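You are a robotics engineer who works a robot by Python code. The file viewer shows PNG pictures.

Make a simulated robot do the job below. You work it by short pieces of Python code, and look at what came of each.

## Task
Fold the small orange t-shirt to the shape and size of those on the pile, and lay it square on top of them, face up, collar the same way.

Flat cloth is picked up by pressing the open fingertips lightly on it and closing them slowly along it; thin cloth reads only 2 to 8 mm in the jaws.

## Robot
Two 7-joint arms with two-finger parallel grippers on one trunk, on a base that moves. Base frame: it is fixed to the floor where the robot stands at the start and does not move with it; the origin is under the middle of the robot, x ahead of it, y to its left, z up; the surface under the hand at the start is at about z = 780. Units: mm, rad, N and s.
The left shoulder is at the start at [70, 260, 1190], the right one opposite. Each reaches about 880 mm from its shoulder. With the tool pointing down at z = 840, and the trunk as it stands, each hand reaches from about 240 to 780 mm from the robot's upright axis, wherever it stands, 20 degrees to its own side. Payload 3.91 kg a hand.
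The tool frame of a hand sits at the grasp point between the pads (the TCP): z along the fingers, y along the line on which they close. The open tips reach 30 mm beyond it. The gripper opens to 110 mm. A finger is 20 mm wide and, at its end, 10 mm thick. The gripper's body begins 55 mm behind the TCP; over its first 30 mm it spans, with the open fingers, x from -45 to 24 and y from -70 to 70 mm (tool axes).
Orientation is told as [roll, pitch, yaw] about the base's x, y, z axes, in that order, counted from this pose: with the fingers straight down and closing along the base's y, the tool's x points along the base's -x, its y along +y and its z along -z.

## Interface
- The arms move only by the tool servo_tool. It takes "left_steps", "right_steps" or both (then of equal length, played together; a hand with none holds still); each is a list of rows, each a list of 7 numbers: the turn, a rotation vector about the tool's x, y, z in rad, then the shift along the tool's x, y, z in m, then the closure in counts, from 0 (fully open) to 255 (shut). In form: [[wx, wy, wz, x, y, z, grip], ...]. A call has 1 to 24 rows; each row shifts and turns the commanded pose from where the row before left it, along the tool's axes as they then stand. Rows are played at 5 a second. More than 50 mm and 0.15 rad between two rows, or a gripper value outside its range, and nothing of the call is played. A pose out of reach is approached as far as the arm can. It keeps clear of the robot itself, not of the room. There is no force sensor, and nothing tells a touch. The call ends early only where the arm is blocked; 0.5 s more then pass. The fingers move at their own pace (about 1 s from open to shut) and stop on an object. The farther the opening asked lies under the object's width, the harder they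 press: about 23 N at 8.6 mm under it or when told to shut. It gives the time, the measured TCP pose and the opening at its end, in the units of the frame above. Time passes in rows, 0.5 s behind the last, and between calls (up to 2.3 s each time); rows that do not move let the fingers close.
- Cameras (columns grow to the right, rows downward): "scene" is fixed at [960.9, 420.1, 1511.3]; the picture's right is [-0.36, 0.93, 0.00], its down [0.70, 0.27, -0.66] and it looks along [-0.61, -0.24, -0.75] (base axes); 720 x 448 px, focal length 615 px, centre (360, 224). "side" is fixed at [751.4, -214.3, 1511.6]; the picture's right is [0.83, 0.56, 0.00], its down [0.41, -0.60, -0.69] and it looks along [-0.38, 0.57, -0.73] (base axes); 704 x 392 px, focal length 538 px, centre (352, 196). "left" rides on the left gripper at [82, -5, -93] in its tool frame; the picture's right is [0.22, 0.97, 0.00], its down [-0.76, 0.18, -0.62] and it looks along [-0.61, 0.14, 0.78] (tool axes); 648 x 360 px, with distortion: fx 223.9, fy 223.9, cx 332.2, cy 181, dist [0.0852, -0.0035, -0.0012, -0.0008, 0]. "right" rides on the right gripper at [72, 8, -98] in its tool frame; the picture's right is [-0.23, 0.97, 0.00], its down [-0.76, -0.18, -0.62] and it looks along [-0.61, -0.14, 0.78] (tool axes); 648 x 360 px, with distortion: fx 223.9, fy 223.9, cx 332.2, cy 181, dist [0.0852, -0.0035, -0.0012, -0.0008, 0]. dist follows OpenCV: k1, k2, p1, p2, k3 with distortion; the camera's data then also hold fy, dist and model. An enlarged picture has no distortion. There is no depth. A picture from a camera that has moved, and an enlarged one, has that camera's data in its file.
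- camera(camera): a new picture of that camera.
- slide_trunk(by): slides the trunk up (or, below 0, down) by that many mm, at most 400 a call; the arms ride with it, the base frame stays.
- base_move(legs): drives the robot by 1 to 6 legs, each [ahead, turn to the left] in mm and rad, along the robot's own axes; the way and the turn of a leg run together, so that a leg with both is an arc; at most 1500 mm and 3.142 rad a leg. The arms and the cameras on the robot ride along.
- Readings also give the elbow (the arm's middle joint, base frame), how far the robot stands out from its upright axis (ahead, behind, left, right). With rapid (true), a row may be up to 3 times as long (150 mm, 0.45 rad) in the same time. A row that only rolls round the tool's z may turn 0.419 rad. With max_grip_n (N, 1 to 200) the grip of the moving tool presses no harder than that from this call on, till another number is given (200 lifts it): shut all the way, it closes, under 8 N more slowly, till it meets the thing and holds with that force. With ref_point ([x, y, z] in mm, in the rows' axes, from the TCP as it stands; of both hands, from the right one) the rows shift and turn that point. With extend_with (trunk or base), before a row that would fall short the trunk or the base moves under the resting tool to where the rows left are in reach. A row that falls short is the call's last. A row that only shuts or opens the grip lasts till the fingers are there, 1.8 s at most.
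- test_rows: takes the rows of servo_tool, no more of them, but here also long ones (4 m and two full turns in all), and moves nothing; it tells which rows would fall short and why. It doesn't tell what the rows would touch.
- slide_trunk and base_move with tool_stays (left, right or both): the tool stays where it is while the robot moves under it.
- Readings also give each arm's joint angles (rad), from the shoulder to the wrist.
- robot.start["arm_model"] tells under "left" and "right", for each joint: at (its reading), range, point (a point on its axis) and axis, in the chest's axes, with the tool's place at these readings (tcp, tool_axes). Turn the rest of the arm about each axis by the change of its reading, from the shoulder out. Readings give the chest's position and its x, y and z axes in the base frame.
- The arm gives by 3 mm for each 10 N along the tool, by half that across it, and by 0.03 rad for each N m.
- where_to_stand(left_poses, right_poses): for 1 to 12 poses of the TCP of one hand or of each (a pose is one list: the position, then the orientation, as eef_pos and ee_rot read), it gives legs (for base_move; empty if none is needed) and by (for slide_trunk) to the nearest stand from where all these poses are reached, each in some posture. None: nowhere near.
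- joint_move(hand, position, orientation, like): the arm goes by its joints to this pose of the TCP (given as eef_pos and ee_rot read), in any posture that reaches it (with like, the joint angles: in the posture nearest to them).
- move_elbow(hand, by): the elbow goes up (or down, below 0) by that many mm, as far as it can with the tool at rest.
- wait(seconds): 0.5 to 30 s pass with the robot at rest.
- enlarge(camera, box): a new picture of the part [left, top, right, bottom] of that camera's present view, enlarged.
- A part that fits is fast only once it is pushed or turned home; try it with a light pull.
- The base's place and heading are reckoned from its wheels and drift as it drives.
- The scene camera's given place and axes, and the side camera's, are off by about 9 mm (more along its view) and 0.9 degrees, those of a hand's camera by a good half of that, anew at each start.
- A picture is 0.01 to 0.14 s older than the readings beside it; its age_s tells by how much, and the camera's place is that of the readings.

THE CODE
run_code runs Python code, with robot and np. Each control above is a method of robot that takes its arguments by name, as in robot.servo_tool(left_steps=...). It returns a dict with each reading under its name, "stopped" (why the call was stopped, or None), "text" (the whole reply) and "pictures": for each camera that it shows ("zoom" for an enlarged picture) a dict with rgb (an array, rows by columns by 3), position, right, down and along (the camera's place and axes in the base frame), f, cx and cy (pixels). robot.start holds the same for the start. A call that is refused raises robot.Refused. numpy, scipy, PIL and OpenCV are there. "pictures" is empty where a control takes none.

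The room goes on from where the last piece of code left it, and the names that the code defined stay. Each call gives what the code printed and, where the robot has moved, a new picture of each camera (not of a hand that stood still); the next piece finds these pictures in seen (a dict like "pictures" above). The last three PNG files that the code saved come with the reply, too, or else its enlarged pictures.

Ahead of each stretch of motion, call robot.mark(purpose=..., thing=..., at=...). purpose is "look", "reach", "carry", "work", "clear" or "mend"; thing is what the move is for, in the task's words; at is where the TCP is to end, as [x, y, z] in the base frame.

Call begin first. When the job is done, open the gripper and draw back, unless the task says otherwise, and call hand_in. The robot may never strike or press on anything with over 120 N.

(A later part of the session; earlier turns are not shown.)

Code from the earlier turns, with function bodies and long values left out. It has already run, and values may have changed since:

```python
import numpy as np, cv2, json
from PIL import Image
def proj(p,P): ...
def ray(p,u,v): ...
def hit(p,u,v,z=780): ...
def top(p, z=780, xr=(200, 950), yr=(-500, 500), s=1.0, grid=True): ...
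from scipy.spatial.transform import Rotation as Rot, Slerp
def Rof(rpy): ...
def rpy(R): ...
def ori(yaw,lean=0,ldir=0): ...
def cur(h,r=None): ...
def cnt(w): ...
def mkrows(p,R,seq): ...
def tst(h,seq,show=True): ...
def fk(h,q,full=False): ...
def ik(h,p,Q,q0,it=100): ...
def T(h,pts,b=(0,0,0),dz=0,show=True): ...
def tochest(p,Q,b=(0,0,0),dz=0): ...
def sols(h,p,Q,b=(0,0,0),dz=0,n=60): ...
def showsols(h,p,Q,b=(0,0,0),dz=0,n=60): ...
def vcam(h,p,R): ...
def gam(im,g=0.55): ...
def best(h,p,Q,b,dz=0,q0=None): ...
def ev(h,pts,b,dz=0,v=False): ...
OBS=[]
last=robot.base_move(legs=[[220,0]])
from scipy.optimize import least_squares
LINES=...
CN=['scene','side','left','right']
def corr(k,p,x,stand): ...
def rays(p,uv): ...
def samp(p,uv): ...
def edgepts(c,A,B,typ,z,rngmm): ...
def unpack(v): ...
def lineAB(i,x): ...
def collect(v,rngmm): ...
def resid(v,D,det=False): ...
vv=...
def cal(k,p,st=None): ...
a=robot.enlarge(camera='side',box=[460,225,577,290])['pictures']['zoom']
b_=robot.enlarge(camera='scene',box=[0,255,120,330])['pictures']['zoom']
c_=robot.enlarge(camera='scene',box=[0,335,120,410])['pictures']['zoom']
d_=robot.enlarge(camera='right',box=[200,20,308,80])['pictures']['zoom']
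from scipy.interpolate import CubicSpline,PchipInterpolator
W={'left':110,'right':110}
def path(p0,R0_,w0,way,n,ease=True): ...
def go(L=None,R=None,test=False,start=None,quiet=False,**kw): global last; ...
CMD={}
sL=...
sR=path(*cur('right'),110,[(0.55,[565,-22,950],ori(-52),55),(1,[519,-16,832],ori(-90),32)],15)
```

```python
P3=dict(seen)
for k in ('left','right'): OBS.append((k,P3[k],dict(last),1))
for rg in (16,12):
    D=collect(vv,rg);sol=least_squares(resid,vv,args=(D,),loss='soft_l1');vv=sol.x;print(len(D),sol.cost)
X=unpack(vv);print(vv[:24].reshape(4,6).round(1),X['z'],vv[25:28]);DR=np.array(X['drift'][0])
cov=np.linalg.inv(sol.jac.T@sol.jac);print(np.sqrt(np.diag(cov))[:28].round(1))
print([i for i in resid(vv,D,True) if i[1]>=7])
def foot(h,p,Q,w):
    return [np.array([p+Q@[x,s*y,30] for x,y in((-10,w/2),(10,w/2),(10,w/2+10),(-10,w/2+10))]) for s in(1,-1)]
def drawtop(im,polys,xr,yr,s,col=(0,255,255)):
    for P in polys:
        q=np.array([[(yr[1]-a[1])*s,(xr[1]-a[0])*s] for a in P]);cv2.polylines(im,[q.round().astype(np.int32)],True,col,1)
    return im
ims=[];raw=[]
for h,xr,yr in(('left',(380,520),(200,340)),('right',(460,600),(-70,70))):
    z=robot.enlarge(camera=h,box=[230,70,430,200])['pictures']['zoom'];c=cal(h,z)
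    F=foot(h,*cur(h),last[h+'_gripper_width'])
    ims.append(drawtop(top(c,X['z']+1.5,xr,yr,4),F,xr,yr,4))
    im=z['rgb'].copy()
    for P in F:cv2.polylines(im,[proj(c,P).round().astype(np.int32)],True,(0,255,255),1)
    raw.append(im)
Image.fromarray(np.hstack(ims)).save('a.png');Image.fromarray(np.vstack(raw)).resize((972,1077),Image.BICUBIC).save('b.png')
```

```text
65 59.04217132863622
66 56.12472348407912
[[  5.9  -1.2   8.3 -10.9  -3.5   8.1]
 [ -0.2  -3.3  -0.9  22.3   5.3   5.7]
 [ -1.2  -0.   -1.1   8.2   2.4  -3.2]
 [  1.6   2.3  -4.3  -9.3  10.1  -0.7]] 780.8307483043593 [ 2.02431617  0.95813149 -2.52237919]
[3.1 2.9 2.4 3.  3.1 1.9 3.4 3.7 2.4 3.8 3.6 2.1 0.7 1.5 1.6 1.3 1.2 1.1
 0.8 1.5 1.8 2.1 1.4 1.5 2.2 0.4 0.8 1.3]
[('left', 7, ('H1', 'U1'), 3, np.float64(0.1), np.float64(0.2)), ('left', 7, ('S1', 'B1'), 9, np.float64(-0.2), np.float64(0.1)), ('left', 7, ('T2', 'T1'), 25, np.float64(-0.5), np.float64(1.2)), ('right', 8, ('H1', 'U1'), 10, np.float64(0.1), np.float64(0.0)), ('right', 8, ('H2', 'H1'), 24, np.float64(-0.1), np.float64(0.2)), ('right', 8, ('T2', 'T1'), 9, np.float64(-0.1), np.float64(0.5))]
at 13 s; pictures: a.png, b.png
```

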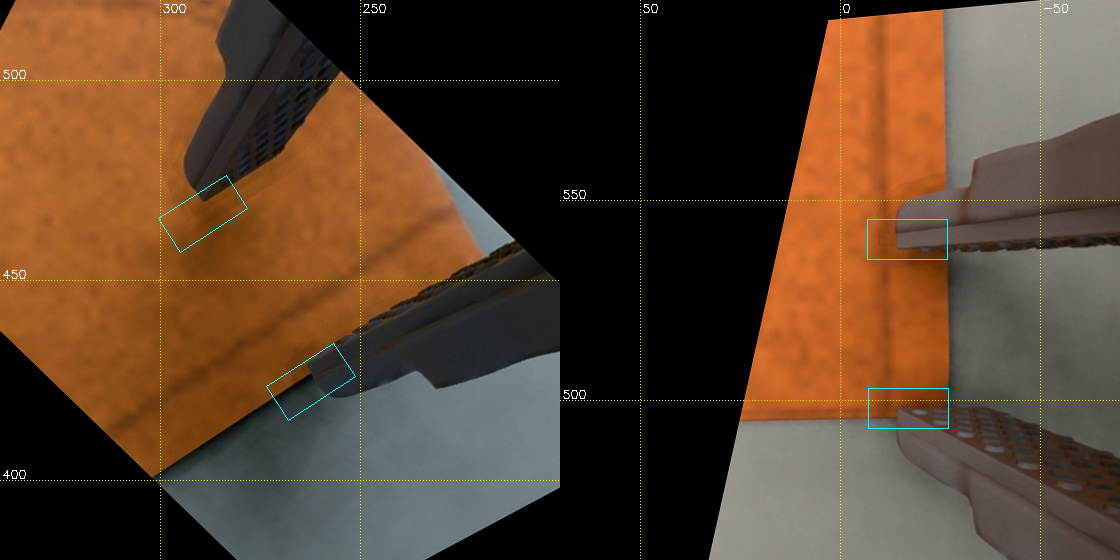

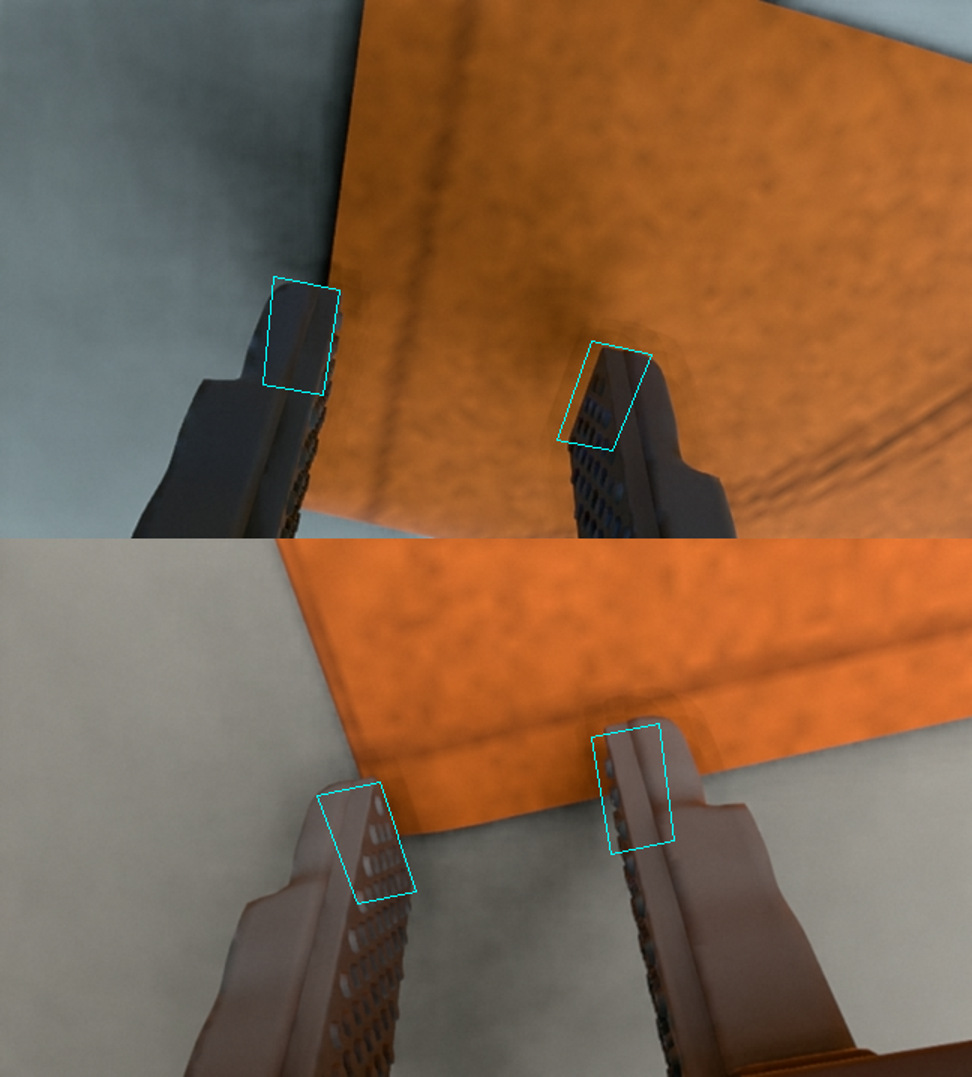

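```python
sL=path(*cur('left'),40,[(1,[450,279,810],ori(-57),40)],4)
sR=path(*cur('right'),32,[(1,[519.5,-14,810],ori(-90),32)],4)
robot.mark(purpose='reach',thing='near sleeve and near hem corner of the orange t-shirt',at=[450,279,810])
go(sL,sR);
def handzoom(hs=('left','right'),box=[230,70,430,200],name='a.png'):
    ims=[robot.enlarge(camera=h,box=box)['pictures']['zoom']['rgb'] for h in hs]
    Image.fromarray(np.vstack(ims)).save(name)
handzoom()
```

```text
t 14.1 stopped None
left at [449.  278.5 812.2] err [-1.  -0.5  2.2] [-0.005 -0.001  0.004] w 39.9 q [1.197, 0.707, -2.183, 2.409, -1.14, -0.815, 2.187] chest z 1270.6
right at [519.7 -14.  812.1] err [0.2 0.  2.1] [ 0.005 -0.005 -0.003] w 32.3 q [1.353, -0.117, -2.122, 1.932, -1.141, -0.389, -1.117] chest z 1270.6
at 14 s; pictures: scene, right, left, side, a.png
```

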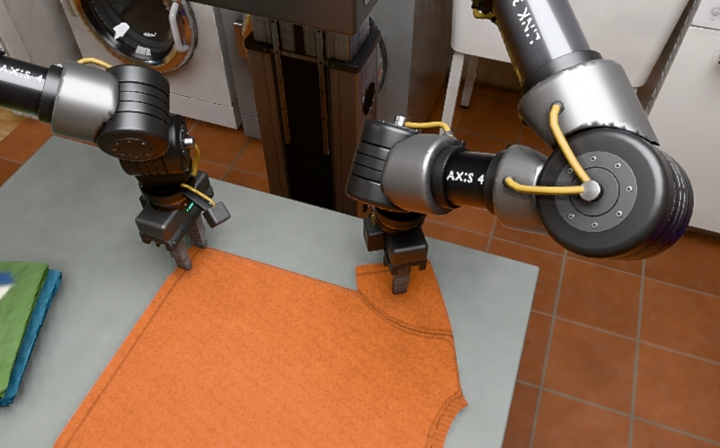

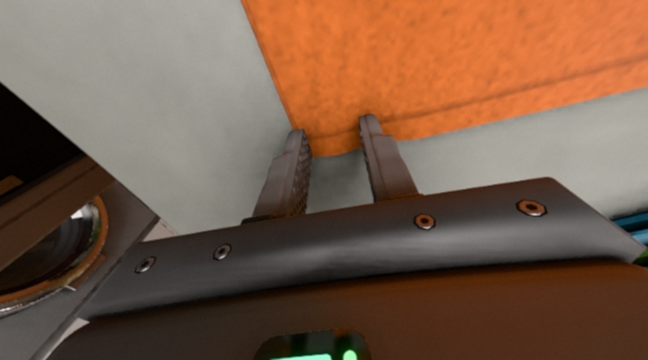

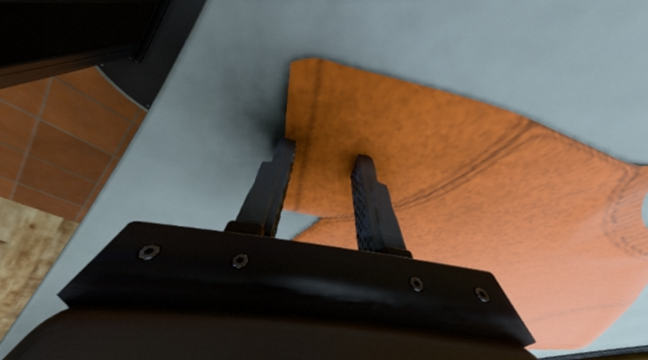

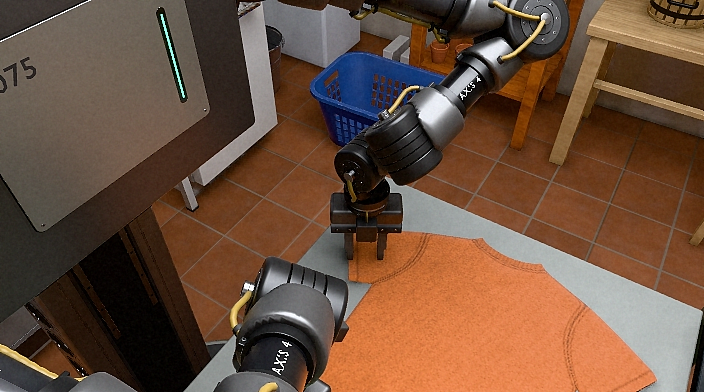

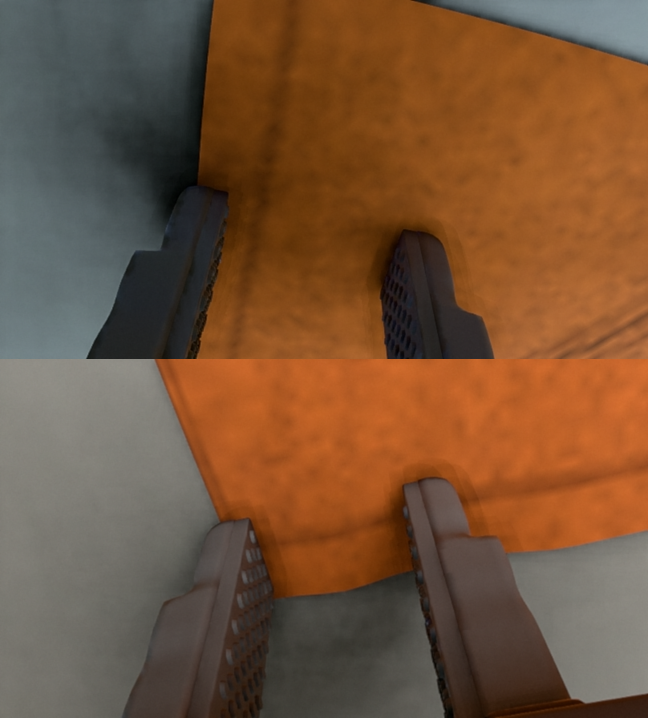

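```python
def pinchseq(p,Q,w,inward,n=8,dz=-1.5,wend=5,frac=1.0):
    seq=[];inward=np.array(inward,float)
    for i in range(1,n+1):
        wi=w*(1-i/n);sh=frac*(w-max(wi,wend))/2
        seq.append((np.array(p)+inward*sh+[0,0,dz],Q,wi))
    seq.append(seq[-1])
    return seq
pL,QL=cur('left');pR,QR=cur('right')
sL=pinchseq(pL,QL,40,[0.839,0.545,0]);sR=pinchseq(pR,QR,32,[1,0,0])
robot.mark(purpose='work',thing='pinch the near sleeve and hem corner of the orange t-shirt',at=sL[-1][0].round().tolist())
go(sL,sR);handzoom()
```

```text
t 20.8 stopped None
left at [462.1 287.4 812.1] err [-1.6 -0.6  1.4] [-0.003  0.001 -0.004] w 6.9 q [1.211, 0.766, -2.152, 2.375, -1.107, -0.764, 2.077] chest z 1270.3
right at [531.3 -13.7 812.1] err [-1.9  0.3  1.5] [-0.002  0.002  0.001] w 5.0 q [1.361, -0.103, -2.115, 1.901, -1.133, -0.365, -1.162] chest z 1270.3
at 21 s; pictures: scene, right, left, side, a.png
```

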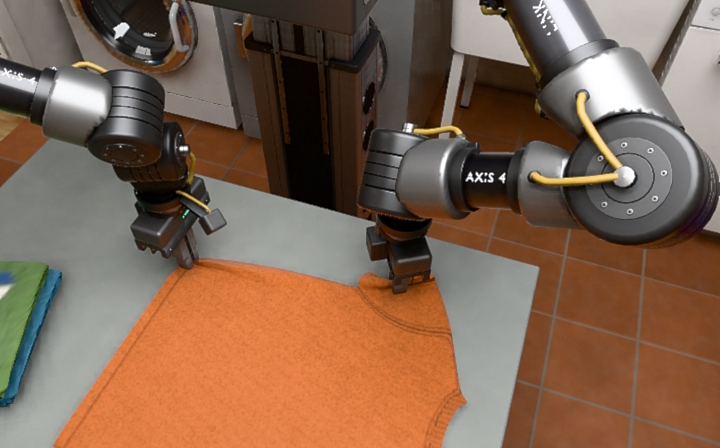

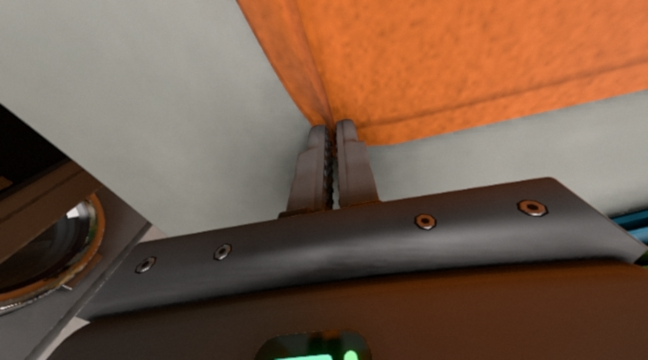

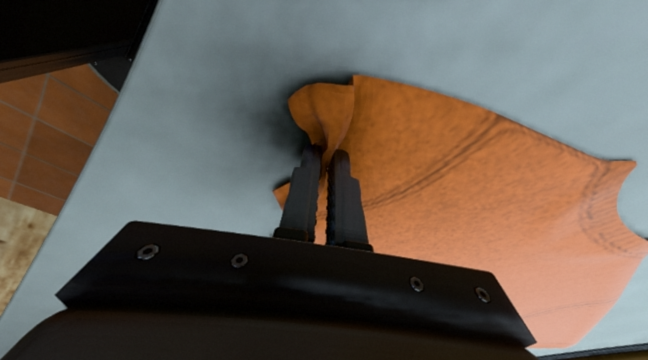

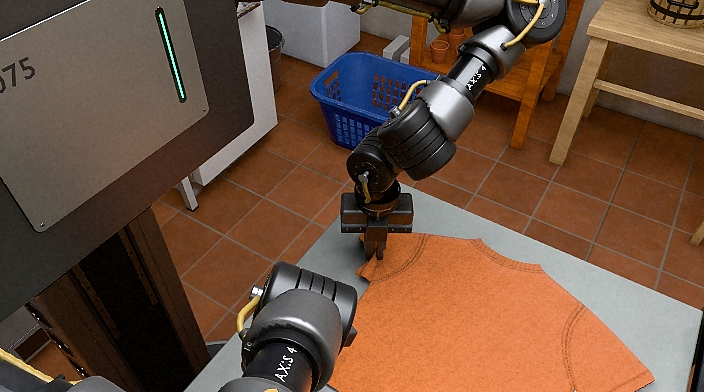

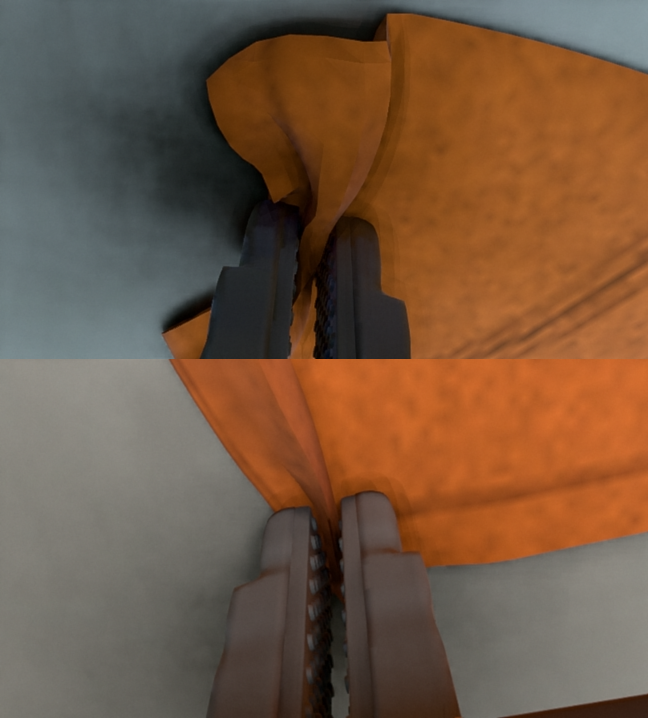

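```python
def torec(P):
    Rz=Rot.from_euler('z',-DR[2]).as_matrix()[:2,:2];o=np.array([213,0]);return (np.array(P)-o-DR[:2])@Rz.T+o
LN={LINES[i][:2]:torec(lineAB(i,X)) for i in range(len(LINES))}
for k,v in LN.items():print(k,v.round(1).tolist())
fx=lambda AB,y:AB[0][0]+(AB[1][0]-AB[0][0])*(y-AB[0][1])/(AB[1][1]-AB[0][1])
xc=lambda y:(fx(LN['H1','U1'],y)+fx(LN['U2','H2'],y))/2
print(xc(-14),xc(290),xc(420))
ZT=781
def tip(p,Q):return np.array(p)+Q@[0,0,30]
def tcp(t,Q):return np.array(t,float)-Q@[0,0,30]
def arc(h,tend,Qend,H,n,w=0,p0=None,Q0=None):
    if p0 is None:p0,Q0=cur(h)
    t0=tip(p0,Q0);tend=np.array(tend,float);sl=Slerp([0,1],Rot.from_matrix(np.array([Q0,Qend])));seq=[]
    for i in range(1,n+1):
        u=i/n;u=0.6*u+0.4*(3*u*u-2*u**3);th=np.pi*u
        s=0.65*(1-np.cos(th))/2+0.35*u
        t=t0+(tend-t0)*s+[0,0,H*np.sin(th)];Q=sl(u).as_matrix();seq.append((tcp(t,Q),Q,w))
    return seq
eL=[2*(xc(290)-88.5)-465.8-6,292,795];eR=[2*(xc(-14)-88.5)-535.7-6,-13,795];print(eL,eR)
sL=arc('left',eL,ori(-121,30,-31),68,16);sR=arc('right',eR,ori(-90,30,0),24,16)
r=go(sL,sR,test=True)
if 'every row' in r['text']:
    robot.mark(purpose='work',thing='fold the near side of the orange t-shirt',at=sL[-1][0].round().tolist())
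    go(sL,sR)
```

```text
('H1', 'U1') [[496.4, -32.2], [490.9, 231.7]]
('U1', 'C1b') [[488.5, 236.8], [452.1, 218.4]]
('C1b', 'C1t') [[454.1, 218.7], [398.0, 305.0]]
('S1', 'B1') [[514.4, 383.9], [584.6, 413.4]]
('B2', 'S2') [[724.1, 416.2], [796.3, 389.6]]
('C2t', 'C2b') [[913.5, 313.2], [861.1, 226.5]]
('C2b', 'U2') [[863.4, 228.5], [827.1, 243.5]]
('U2', 'H2') [[822.7, 238.6], [826.4, -27.4]]
('H2', 'H1') [[826.0, -21.0], [493.0, -28.1]]
('T2', 'T1') [[370.9, -388.5], [354.3, 464.4]]
('T1', 'T3') [[358.7, 471.1], [956.6, 484.0]]
('T3', 'T4') [[952.4, 472.9], [968.2, -381.0]]
('T4', 'T2') [[963.9, -378.5], [367.0, -390.2]]
661.1357619801256 655.8299382295579 653.5610004414863
[np.float64(662.8598764591159), 292, 795] [np.float64(603.5715239602512), -13, 795]
left rows 16 max step 21.7 0.091
right rows 16 max step 8.7 0.039
every row is in reach
t 24.5 stopped None
left at [677.4 286.1 817.3] err [ 1.7  1.8 -3.7] [ 0.008 -0.004  0.007] w 3.6 q [1.464, 0.248, -2.318, 1.286, -1.262, 0.361, 0.48] chest z 1269.6
right at [620.6 -13.  817.8] err [ 2.   0.  -3.2] [ 0.003  0.005 -0.003] w 5.0 q [1.377, -0.11, -2.119, 1.199, -1.129, 0.517, -1.808] chest z 1269.6
at 24 s; pictures: scene, right, left, side
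```

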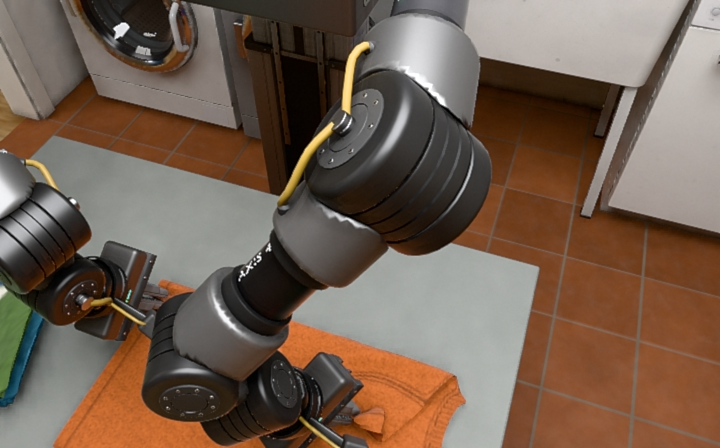

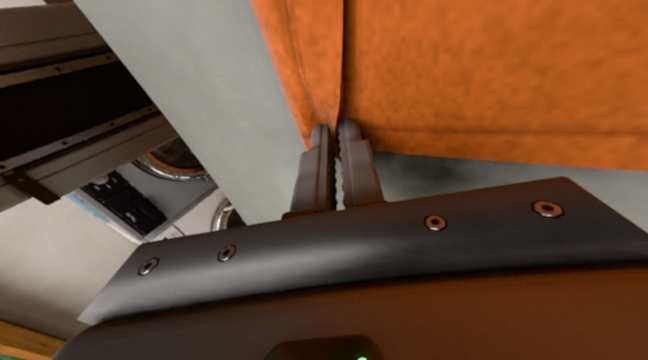

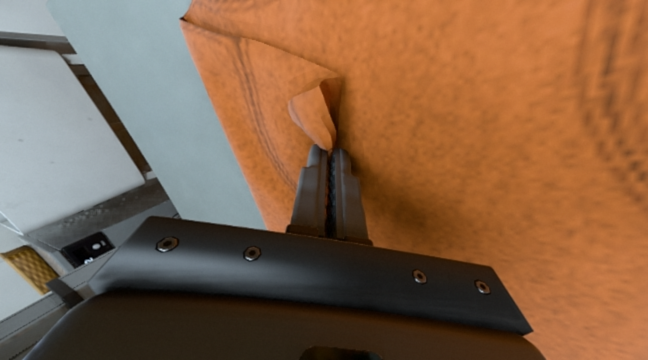

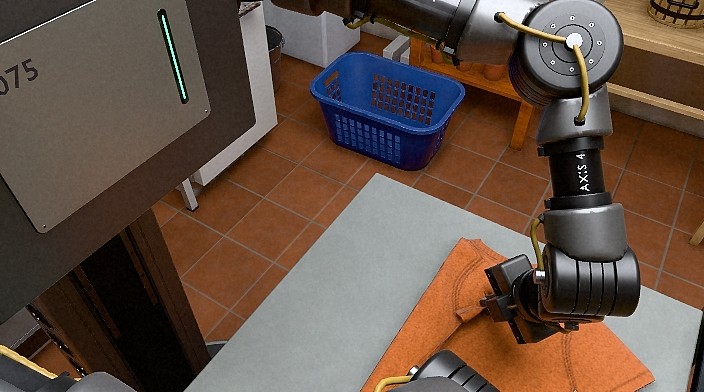

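```python
def views(cams,z=786,xr=(500,950),yr=(-70,450),s=1.5,name='a.png',polys=(),pics=None):
    pics=pics or seen
    ims=[drawtop(top(cal(k,pics[k]),z,xr,yr,s),polys,xr,yr,s) for k in cams]
    if len(ims)==4: im=np.vstack([np.hstack(ims[:2]),np.hstack(ims[2:])])
    else: im=np.hstack(ims)
    Image.fromarray(im).save(name)
FL=[[(xc(-40)-88.5,-40),(xc(430)-88.5,430)],[(xc(-40)+88.5,-40),(xc(430)+88.5,430)]]
views(['scene','side','left','right'],xr=(520,800),polys=FL,s=1.7)
handzoom(name='b.png',box=[210,40,450,200])
```

```text
at 24 s; pictures: a.png, b.png
```

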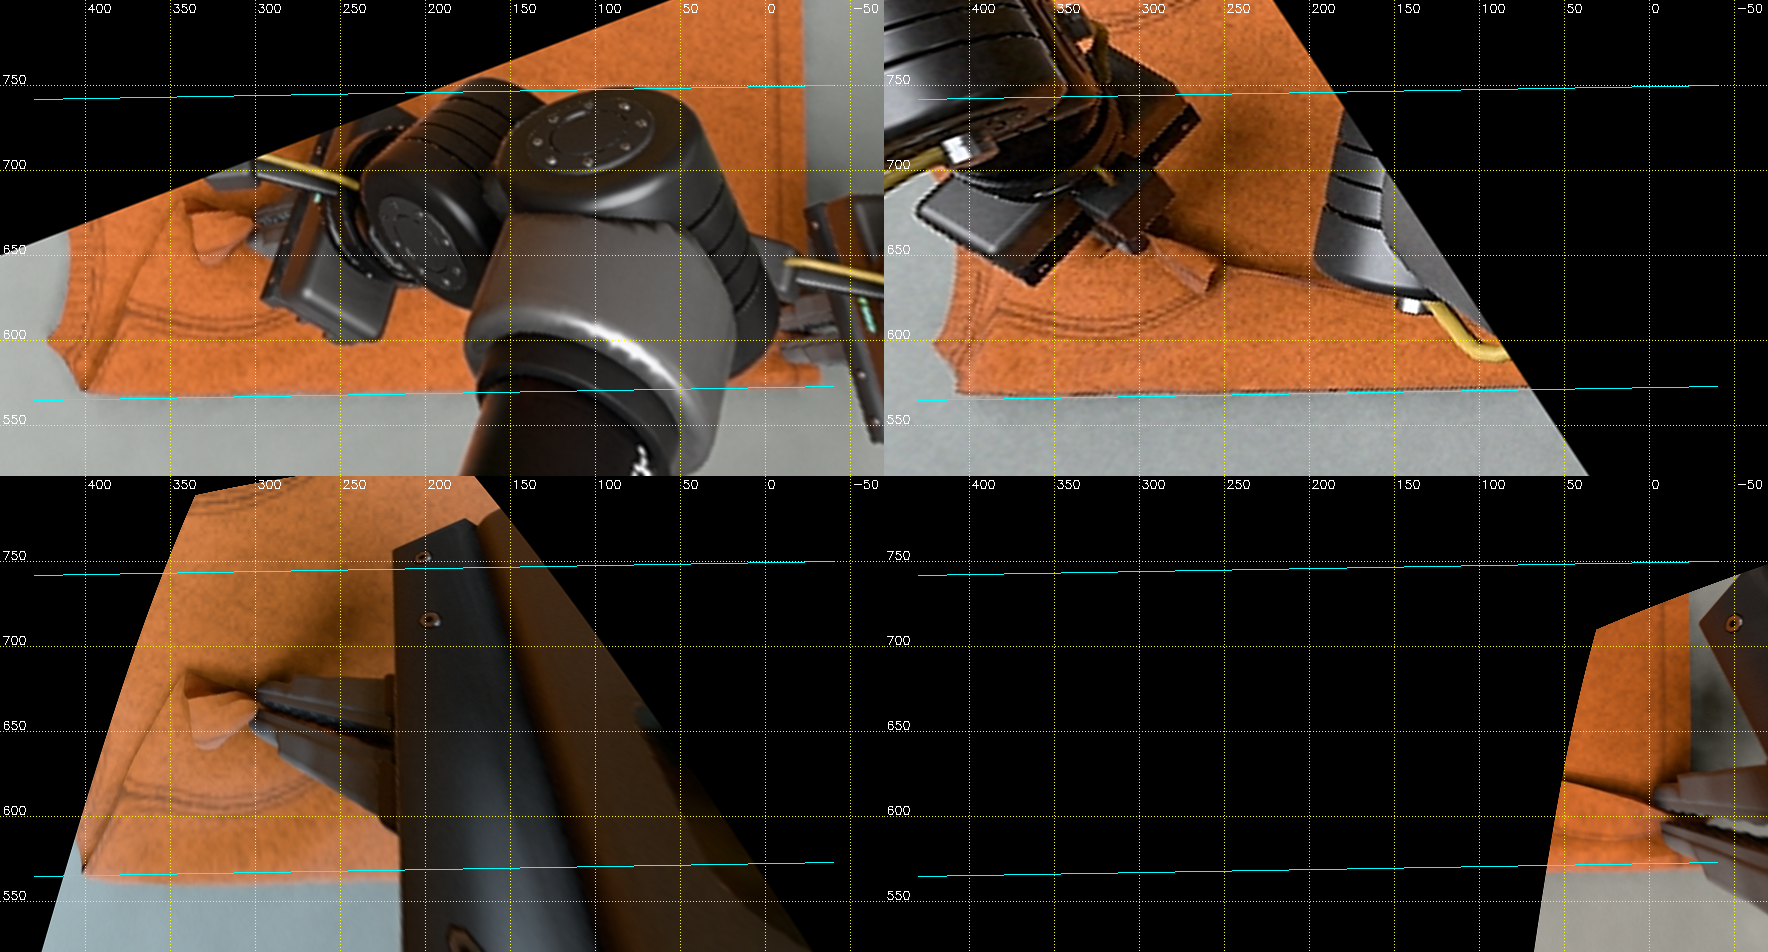

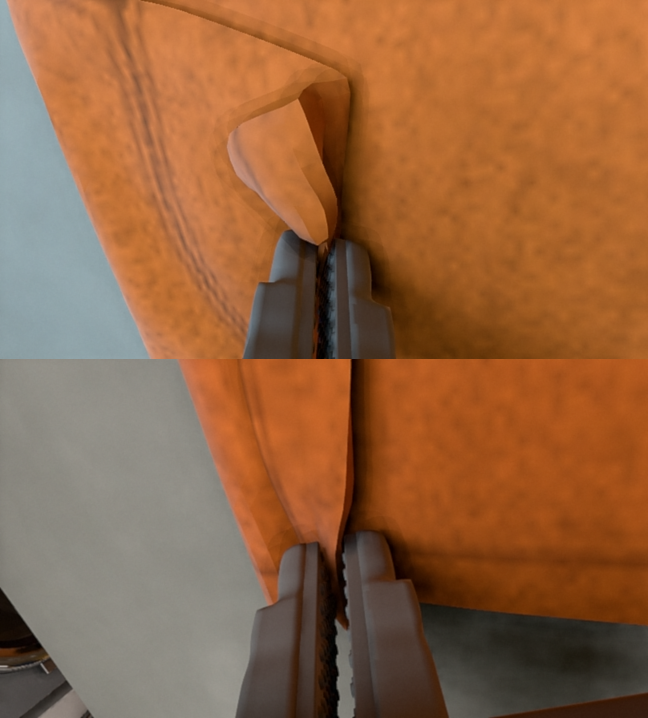

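```python
def start(h):return CMD[h]
def goc(L=None,R=None,**kw): return go(L,R,start=dict(CMD),**kw)
for h in('left','right'):CMD[h]=cur(h)   # free air: commanded = measured
def relseq(h,d,Qend,w,zend,n=5,extra=0,w0=5):
    p0,Q0=CMD[h];t0=tip(p0,Q0);sl=Slerp([0,1],Rot.from_matrix(np.array([Q0,Qend])));seq=[];d=np.array(d,float)
    for i in range(1,n+1):
        u=i/n;Q=sl(u).as_matrix();wi=w0+(w-w0)*u
        t=t0+d*((wi-w0)/2+extra*u);t[2]=t0[2]+(zend-t0[2])*min(1,2*u);seq.append((tcp(t,Q),Q,wi))
    return seq
sL=relseq('left',[0.857,-0.515,0],ori(-121),40,796,extra=3);sR=relseq('right',[1,0,0],ori(-90),32,796,extra=3)
robot.mark(purpose='clear',thing='near side of the orange t-shirt',at=sL[-1][0].round().tolist())
goc(sL,sR);handzoom(name='b.png',box=[210,40,450,200])
```

```text
t 26.0 stopped None
left at [682.2 284.  825.4] err [ 0.   0.6 -0.6] [-0.002  0.01  -0.   ] w 40.1 q [1.478, 0.621, -2.131, 1.765, -0.979, -0.176, 0.569] chest z 1271.5
right at [622.2 -12.4 825.7] err [ 0.2  0.5 -0.3] [ 0.002 -0.004  0.004] w 31.9 q [1.438, -0.049, -2.089, 1.681, -1.073, -0.188, -1.431] chest z 1271.5
at 26 s; pictures: scene, right, left, side, b.png
```

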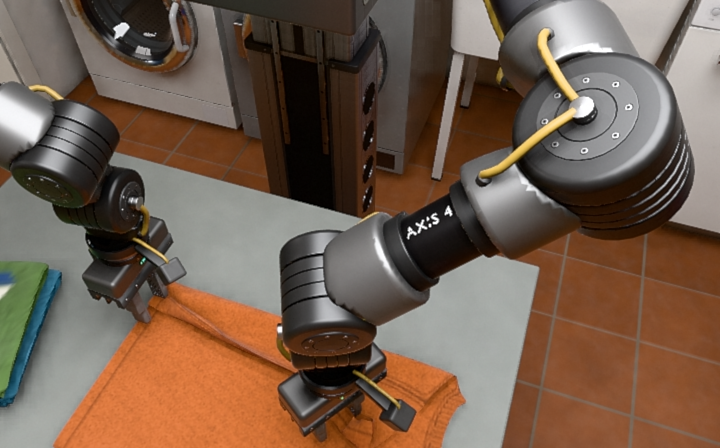

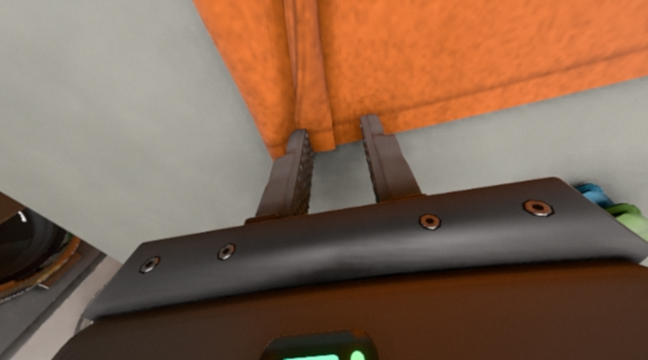

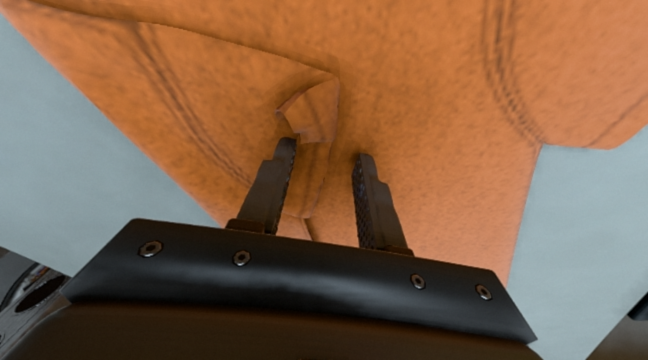

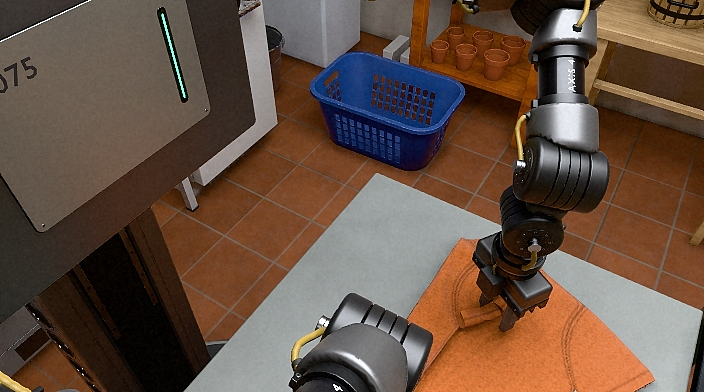

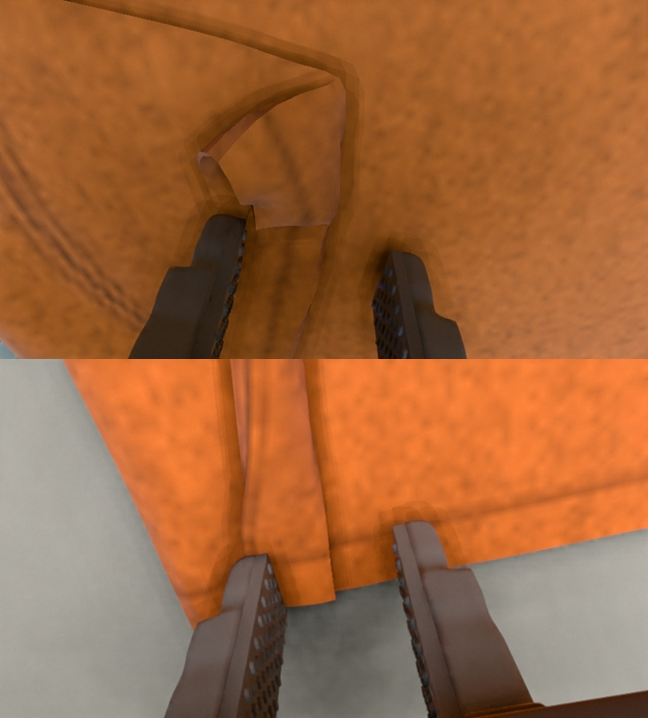

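```python
a=robot.enlarge(camera='scene',box=[120,265,300,385])['pictures']['zoom']
b_=robot.enlarge(camera='side',box=[420,260,570,350])['pictures']['zoom']
zr=robot.enlarge(camera='right',box=[200,0,440,180])['pictures']['zoom']
zl=robot.enlarge(camera='left',box=[200,50,440,240])['pictures']['zoom']
Image.fromarray(np.vstack([a['rgb'][:,:704],b_['rgb']])).resize((1056,1260),Image.BICUBIC).save('a.png')
ims=[top(cal('scene',a),789,(560,670),(-40,120),4),top(cal('right',zr),789,(560,670),(-40,120),4)]
ims2=[top(cal('side',b_),789,(600,730),(200,360),4),top(cal('left',zl),789,(600,730),(200,360),4)]
Image.fromarray(np.vstack([np.hstack(ims),np.hstack(ims2)])).save('b.png')
```

```text
at 26 s; pictures: a.png, b.png
```

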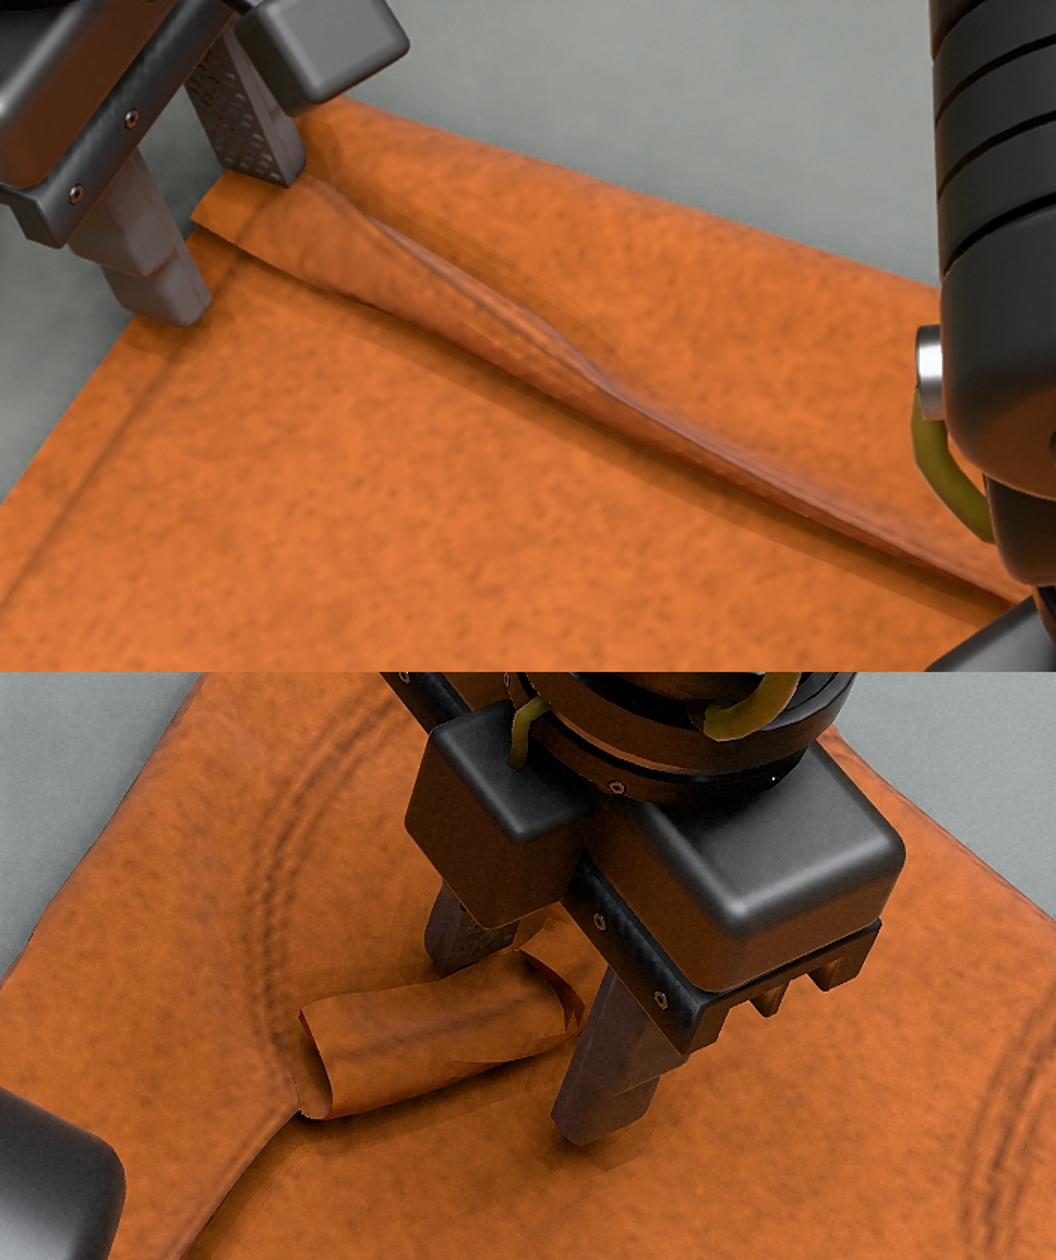

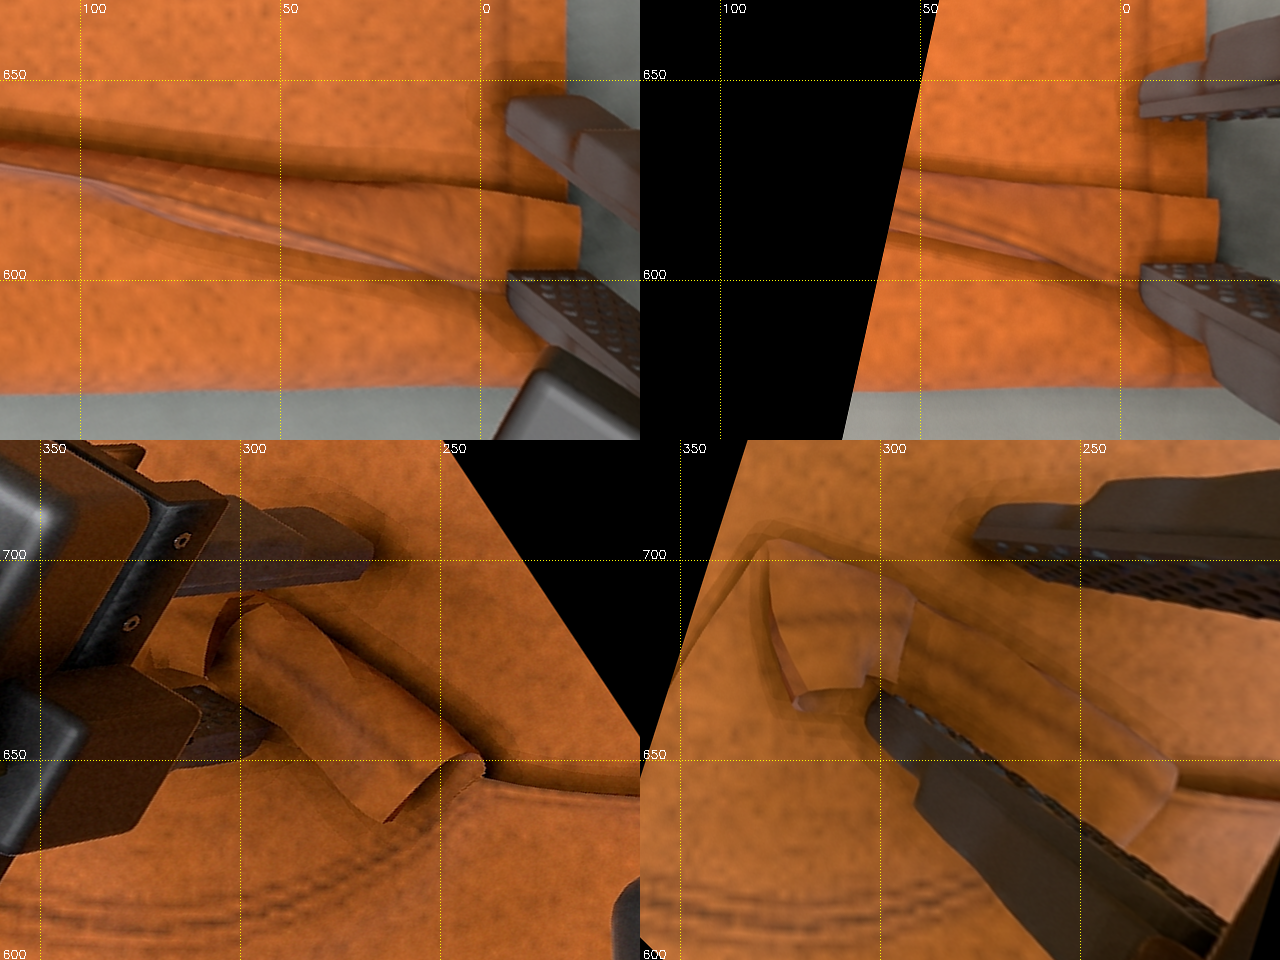

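```python
dL=np.array([0.857,-0.515,0]);pL,QL=CMD['left'];pR,QR=CMD['right']
def at(p,z):q=np.array(p,float);q[2]=z;return q
sL=path(pL,QL,40,[(0.15,at(pL+dL*2,820),QL,40),(0.75,at(pL+dL*56,819),QL,40),(1,at(pL+dL*70+[10,8,0],840),QL,40)],11,ease=False)
sR=path(pR,QR,32,[(0.15,at(pR+[3,0,0],821),QR,32),(0.75,at(pR+[48,0,0],819),QR,32),(1,at(pR+[75,0,0],840),QR,32)],11,ease=False)
robot.mark(purpose='work',thing='smooth the folded edge of the orange t-shirt',at=sL[-1][0].round().tolist())
goc(sL,sR);views(['scene','side','left','right'],xr=(520,800),polys=FL,s=1.7)
```

```text
t 28.8 stopped None
left at [752.8 255.4 839.1] err [ 0.6  0.1 -0.9] [-0.004  0.011 -0.   ] w 40.1 q [1.494, 0.482, -2.086, 1.496, -1.019, -0.017, 0.487] chest z 1271.5
right at [697.1 -12.6 840. ] err [0.1 0.3 0. ] [0.002 0.    0.004] w 31.9 q [1.484, -0.052, -2.086, 1.438, -1.051, -0.023, -1.641] chest z 1271.5
at 29 s; pictures: scene, right, left, side, a.png
```

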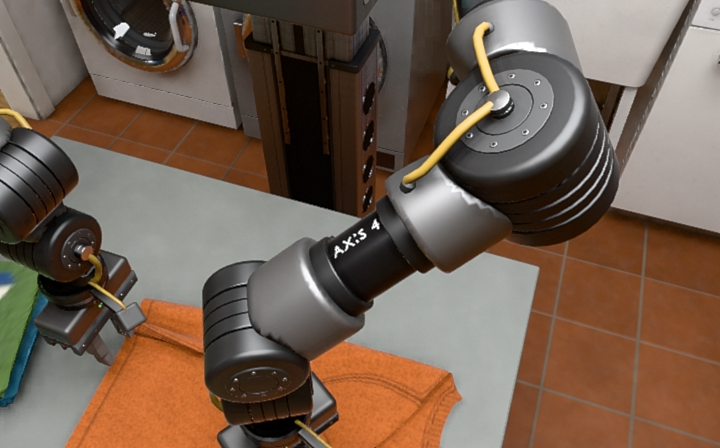

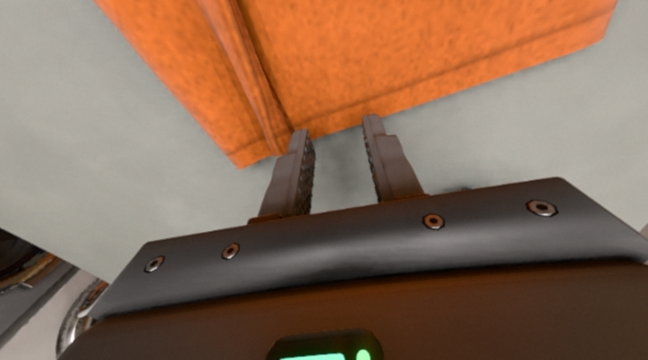

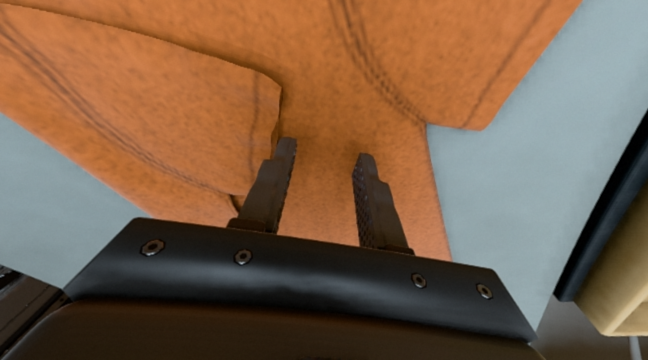

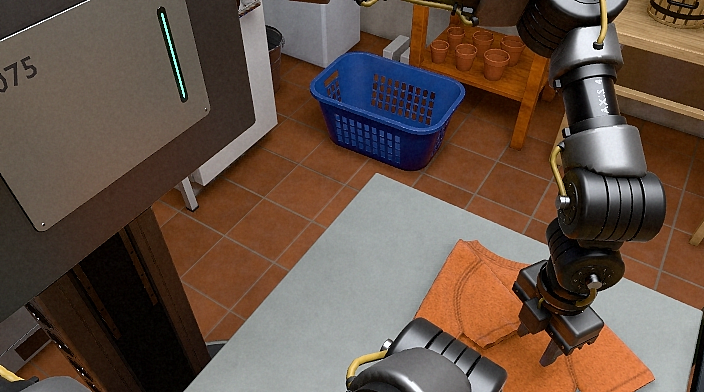

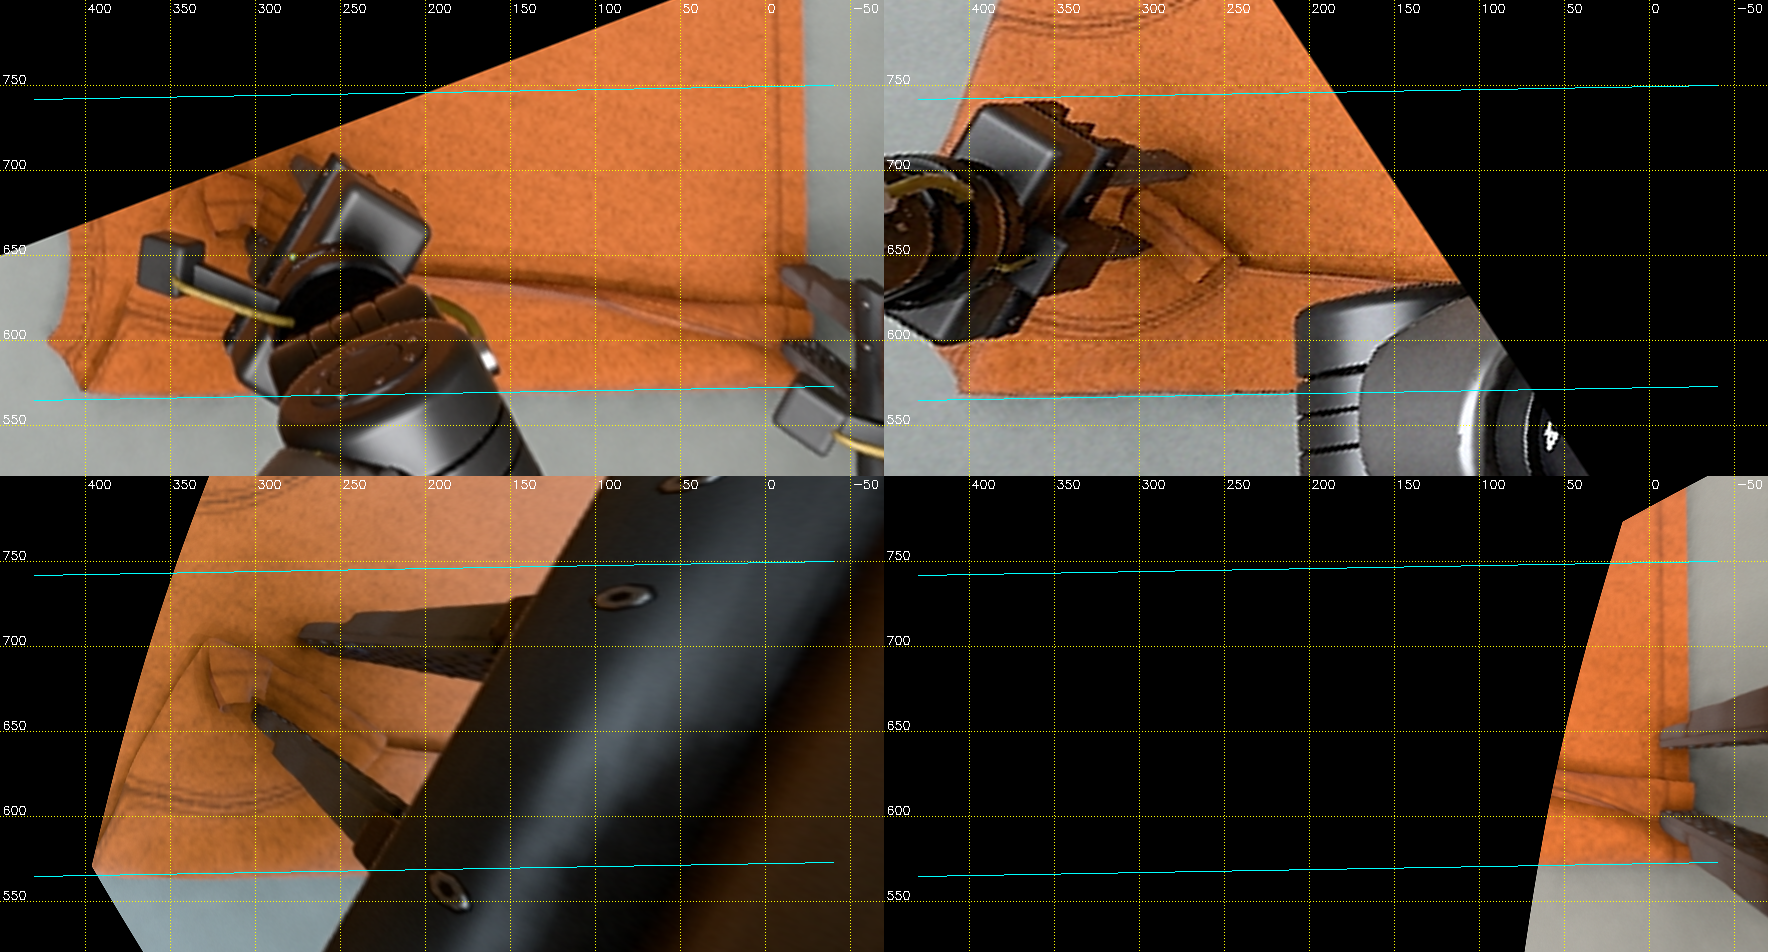

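```python
def snap(cams=CN): return {k:robot.camera(camera=k)['pictures'][k] for k in cams}
def views(cams,z=786,xr=(500,950),yr=(-70,450),s=1.5,name='a.png',polys=(),pics=None):
    pics=pics or snap(cams)
    ims=[drawtop(top(cal(k,pics[k]),z,xr,yr,s),polys,xr,yr,s) for k in cams]
    if len(ims)==4: im=np.vstack([np.hstack(ims[:2]),np.hstack(ims[2:])])
    else: im=np.hstack(ims)
    Image.fromarray(im).save(name)
views(['scene','side','left','right'],xr=(540,930),polys=FL,s=1.7)
a=robot.enlarge(camera='scene',box=[70,280,250,400])['pictures']['zoom']
zr=robot.enlarge(camera='right',box=[140,0,440,190])['pictures']['zoom']
Image.fromarray(np.vstack([a['rgb'][:,:648],zr['rgb']])).resize((972,1210),Image.BICUBIC).save('b.png')
```

```text
at 29 s; pictures: a.png, b.png
```

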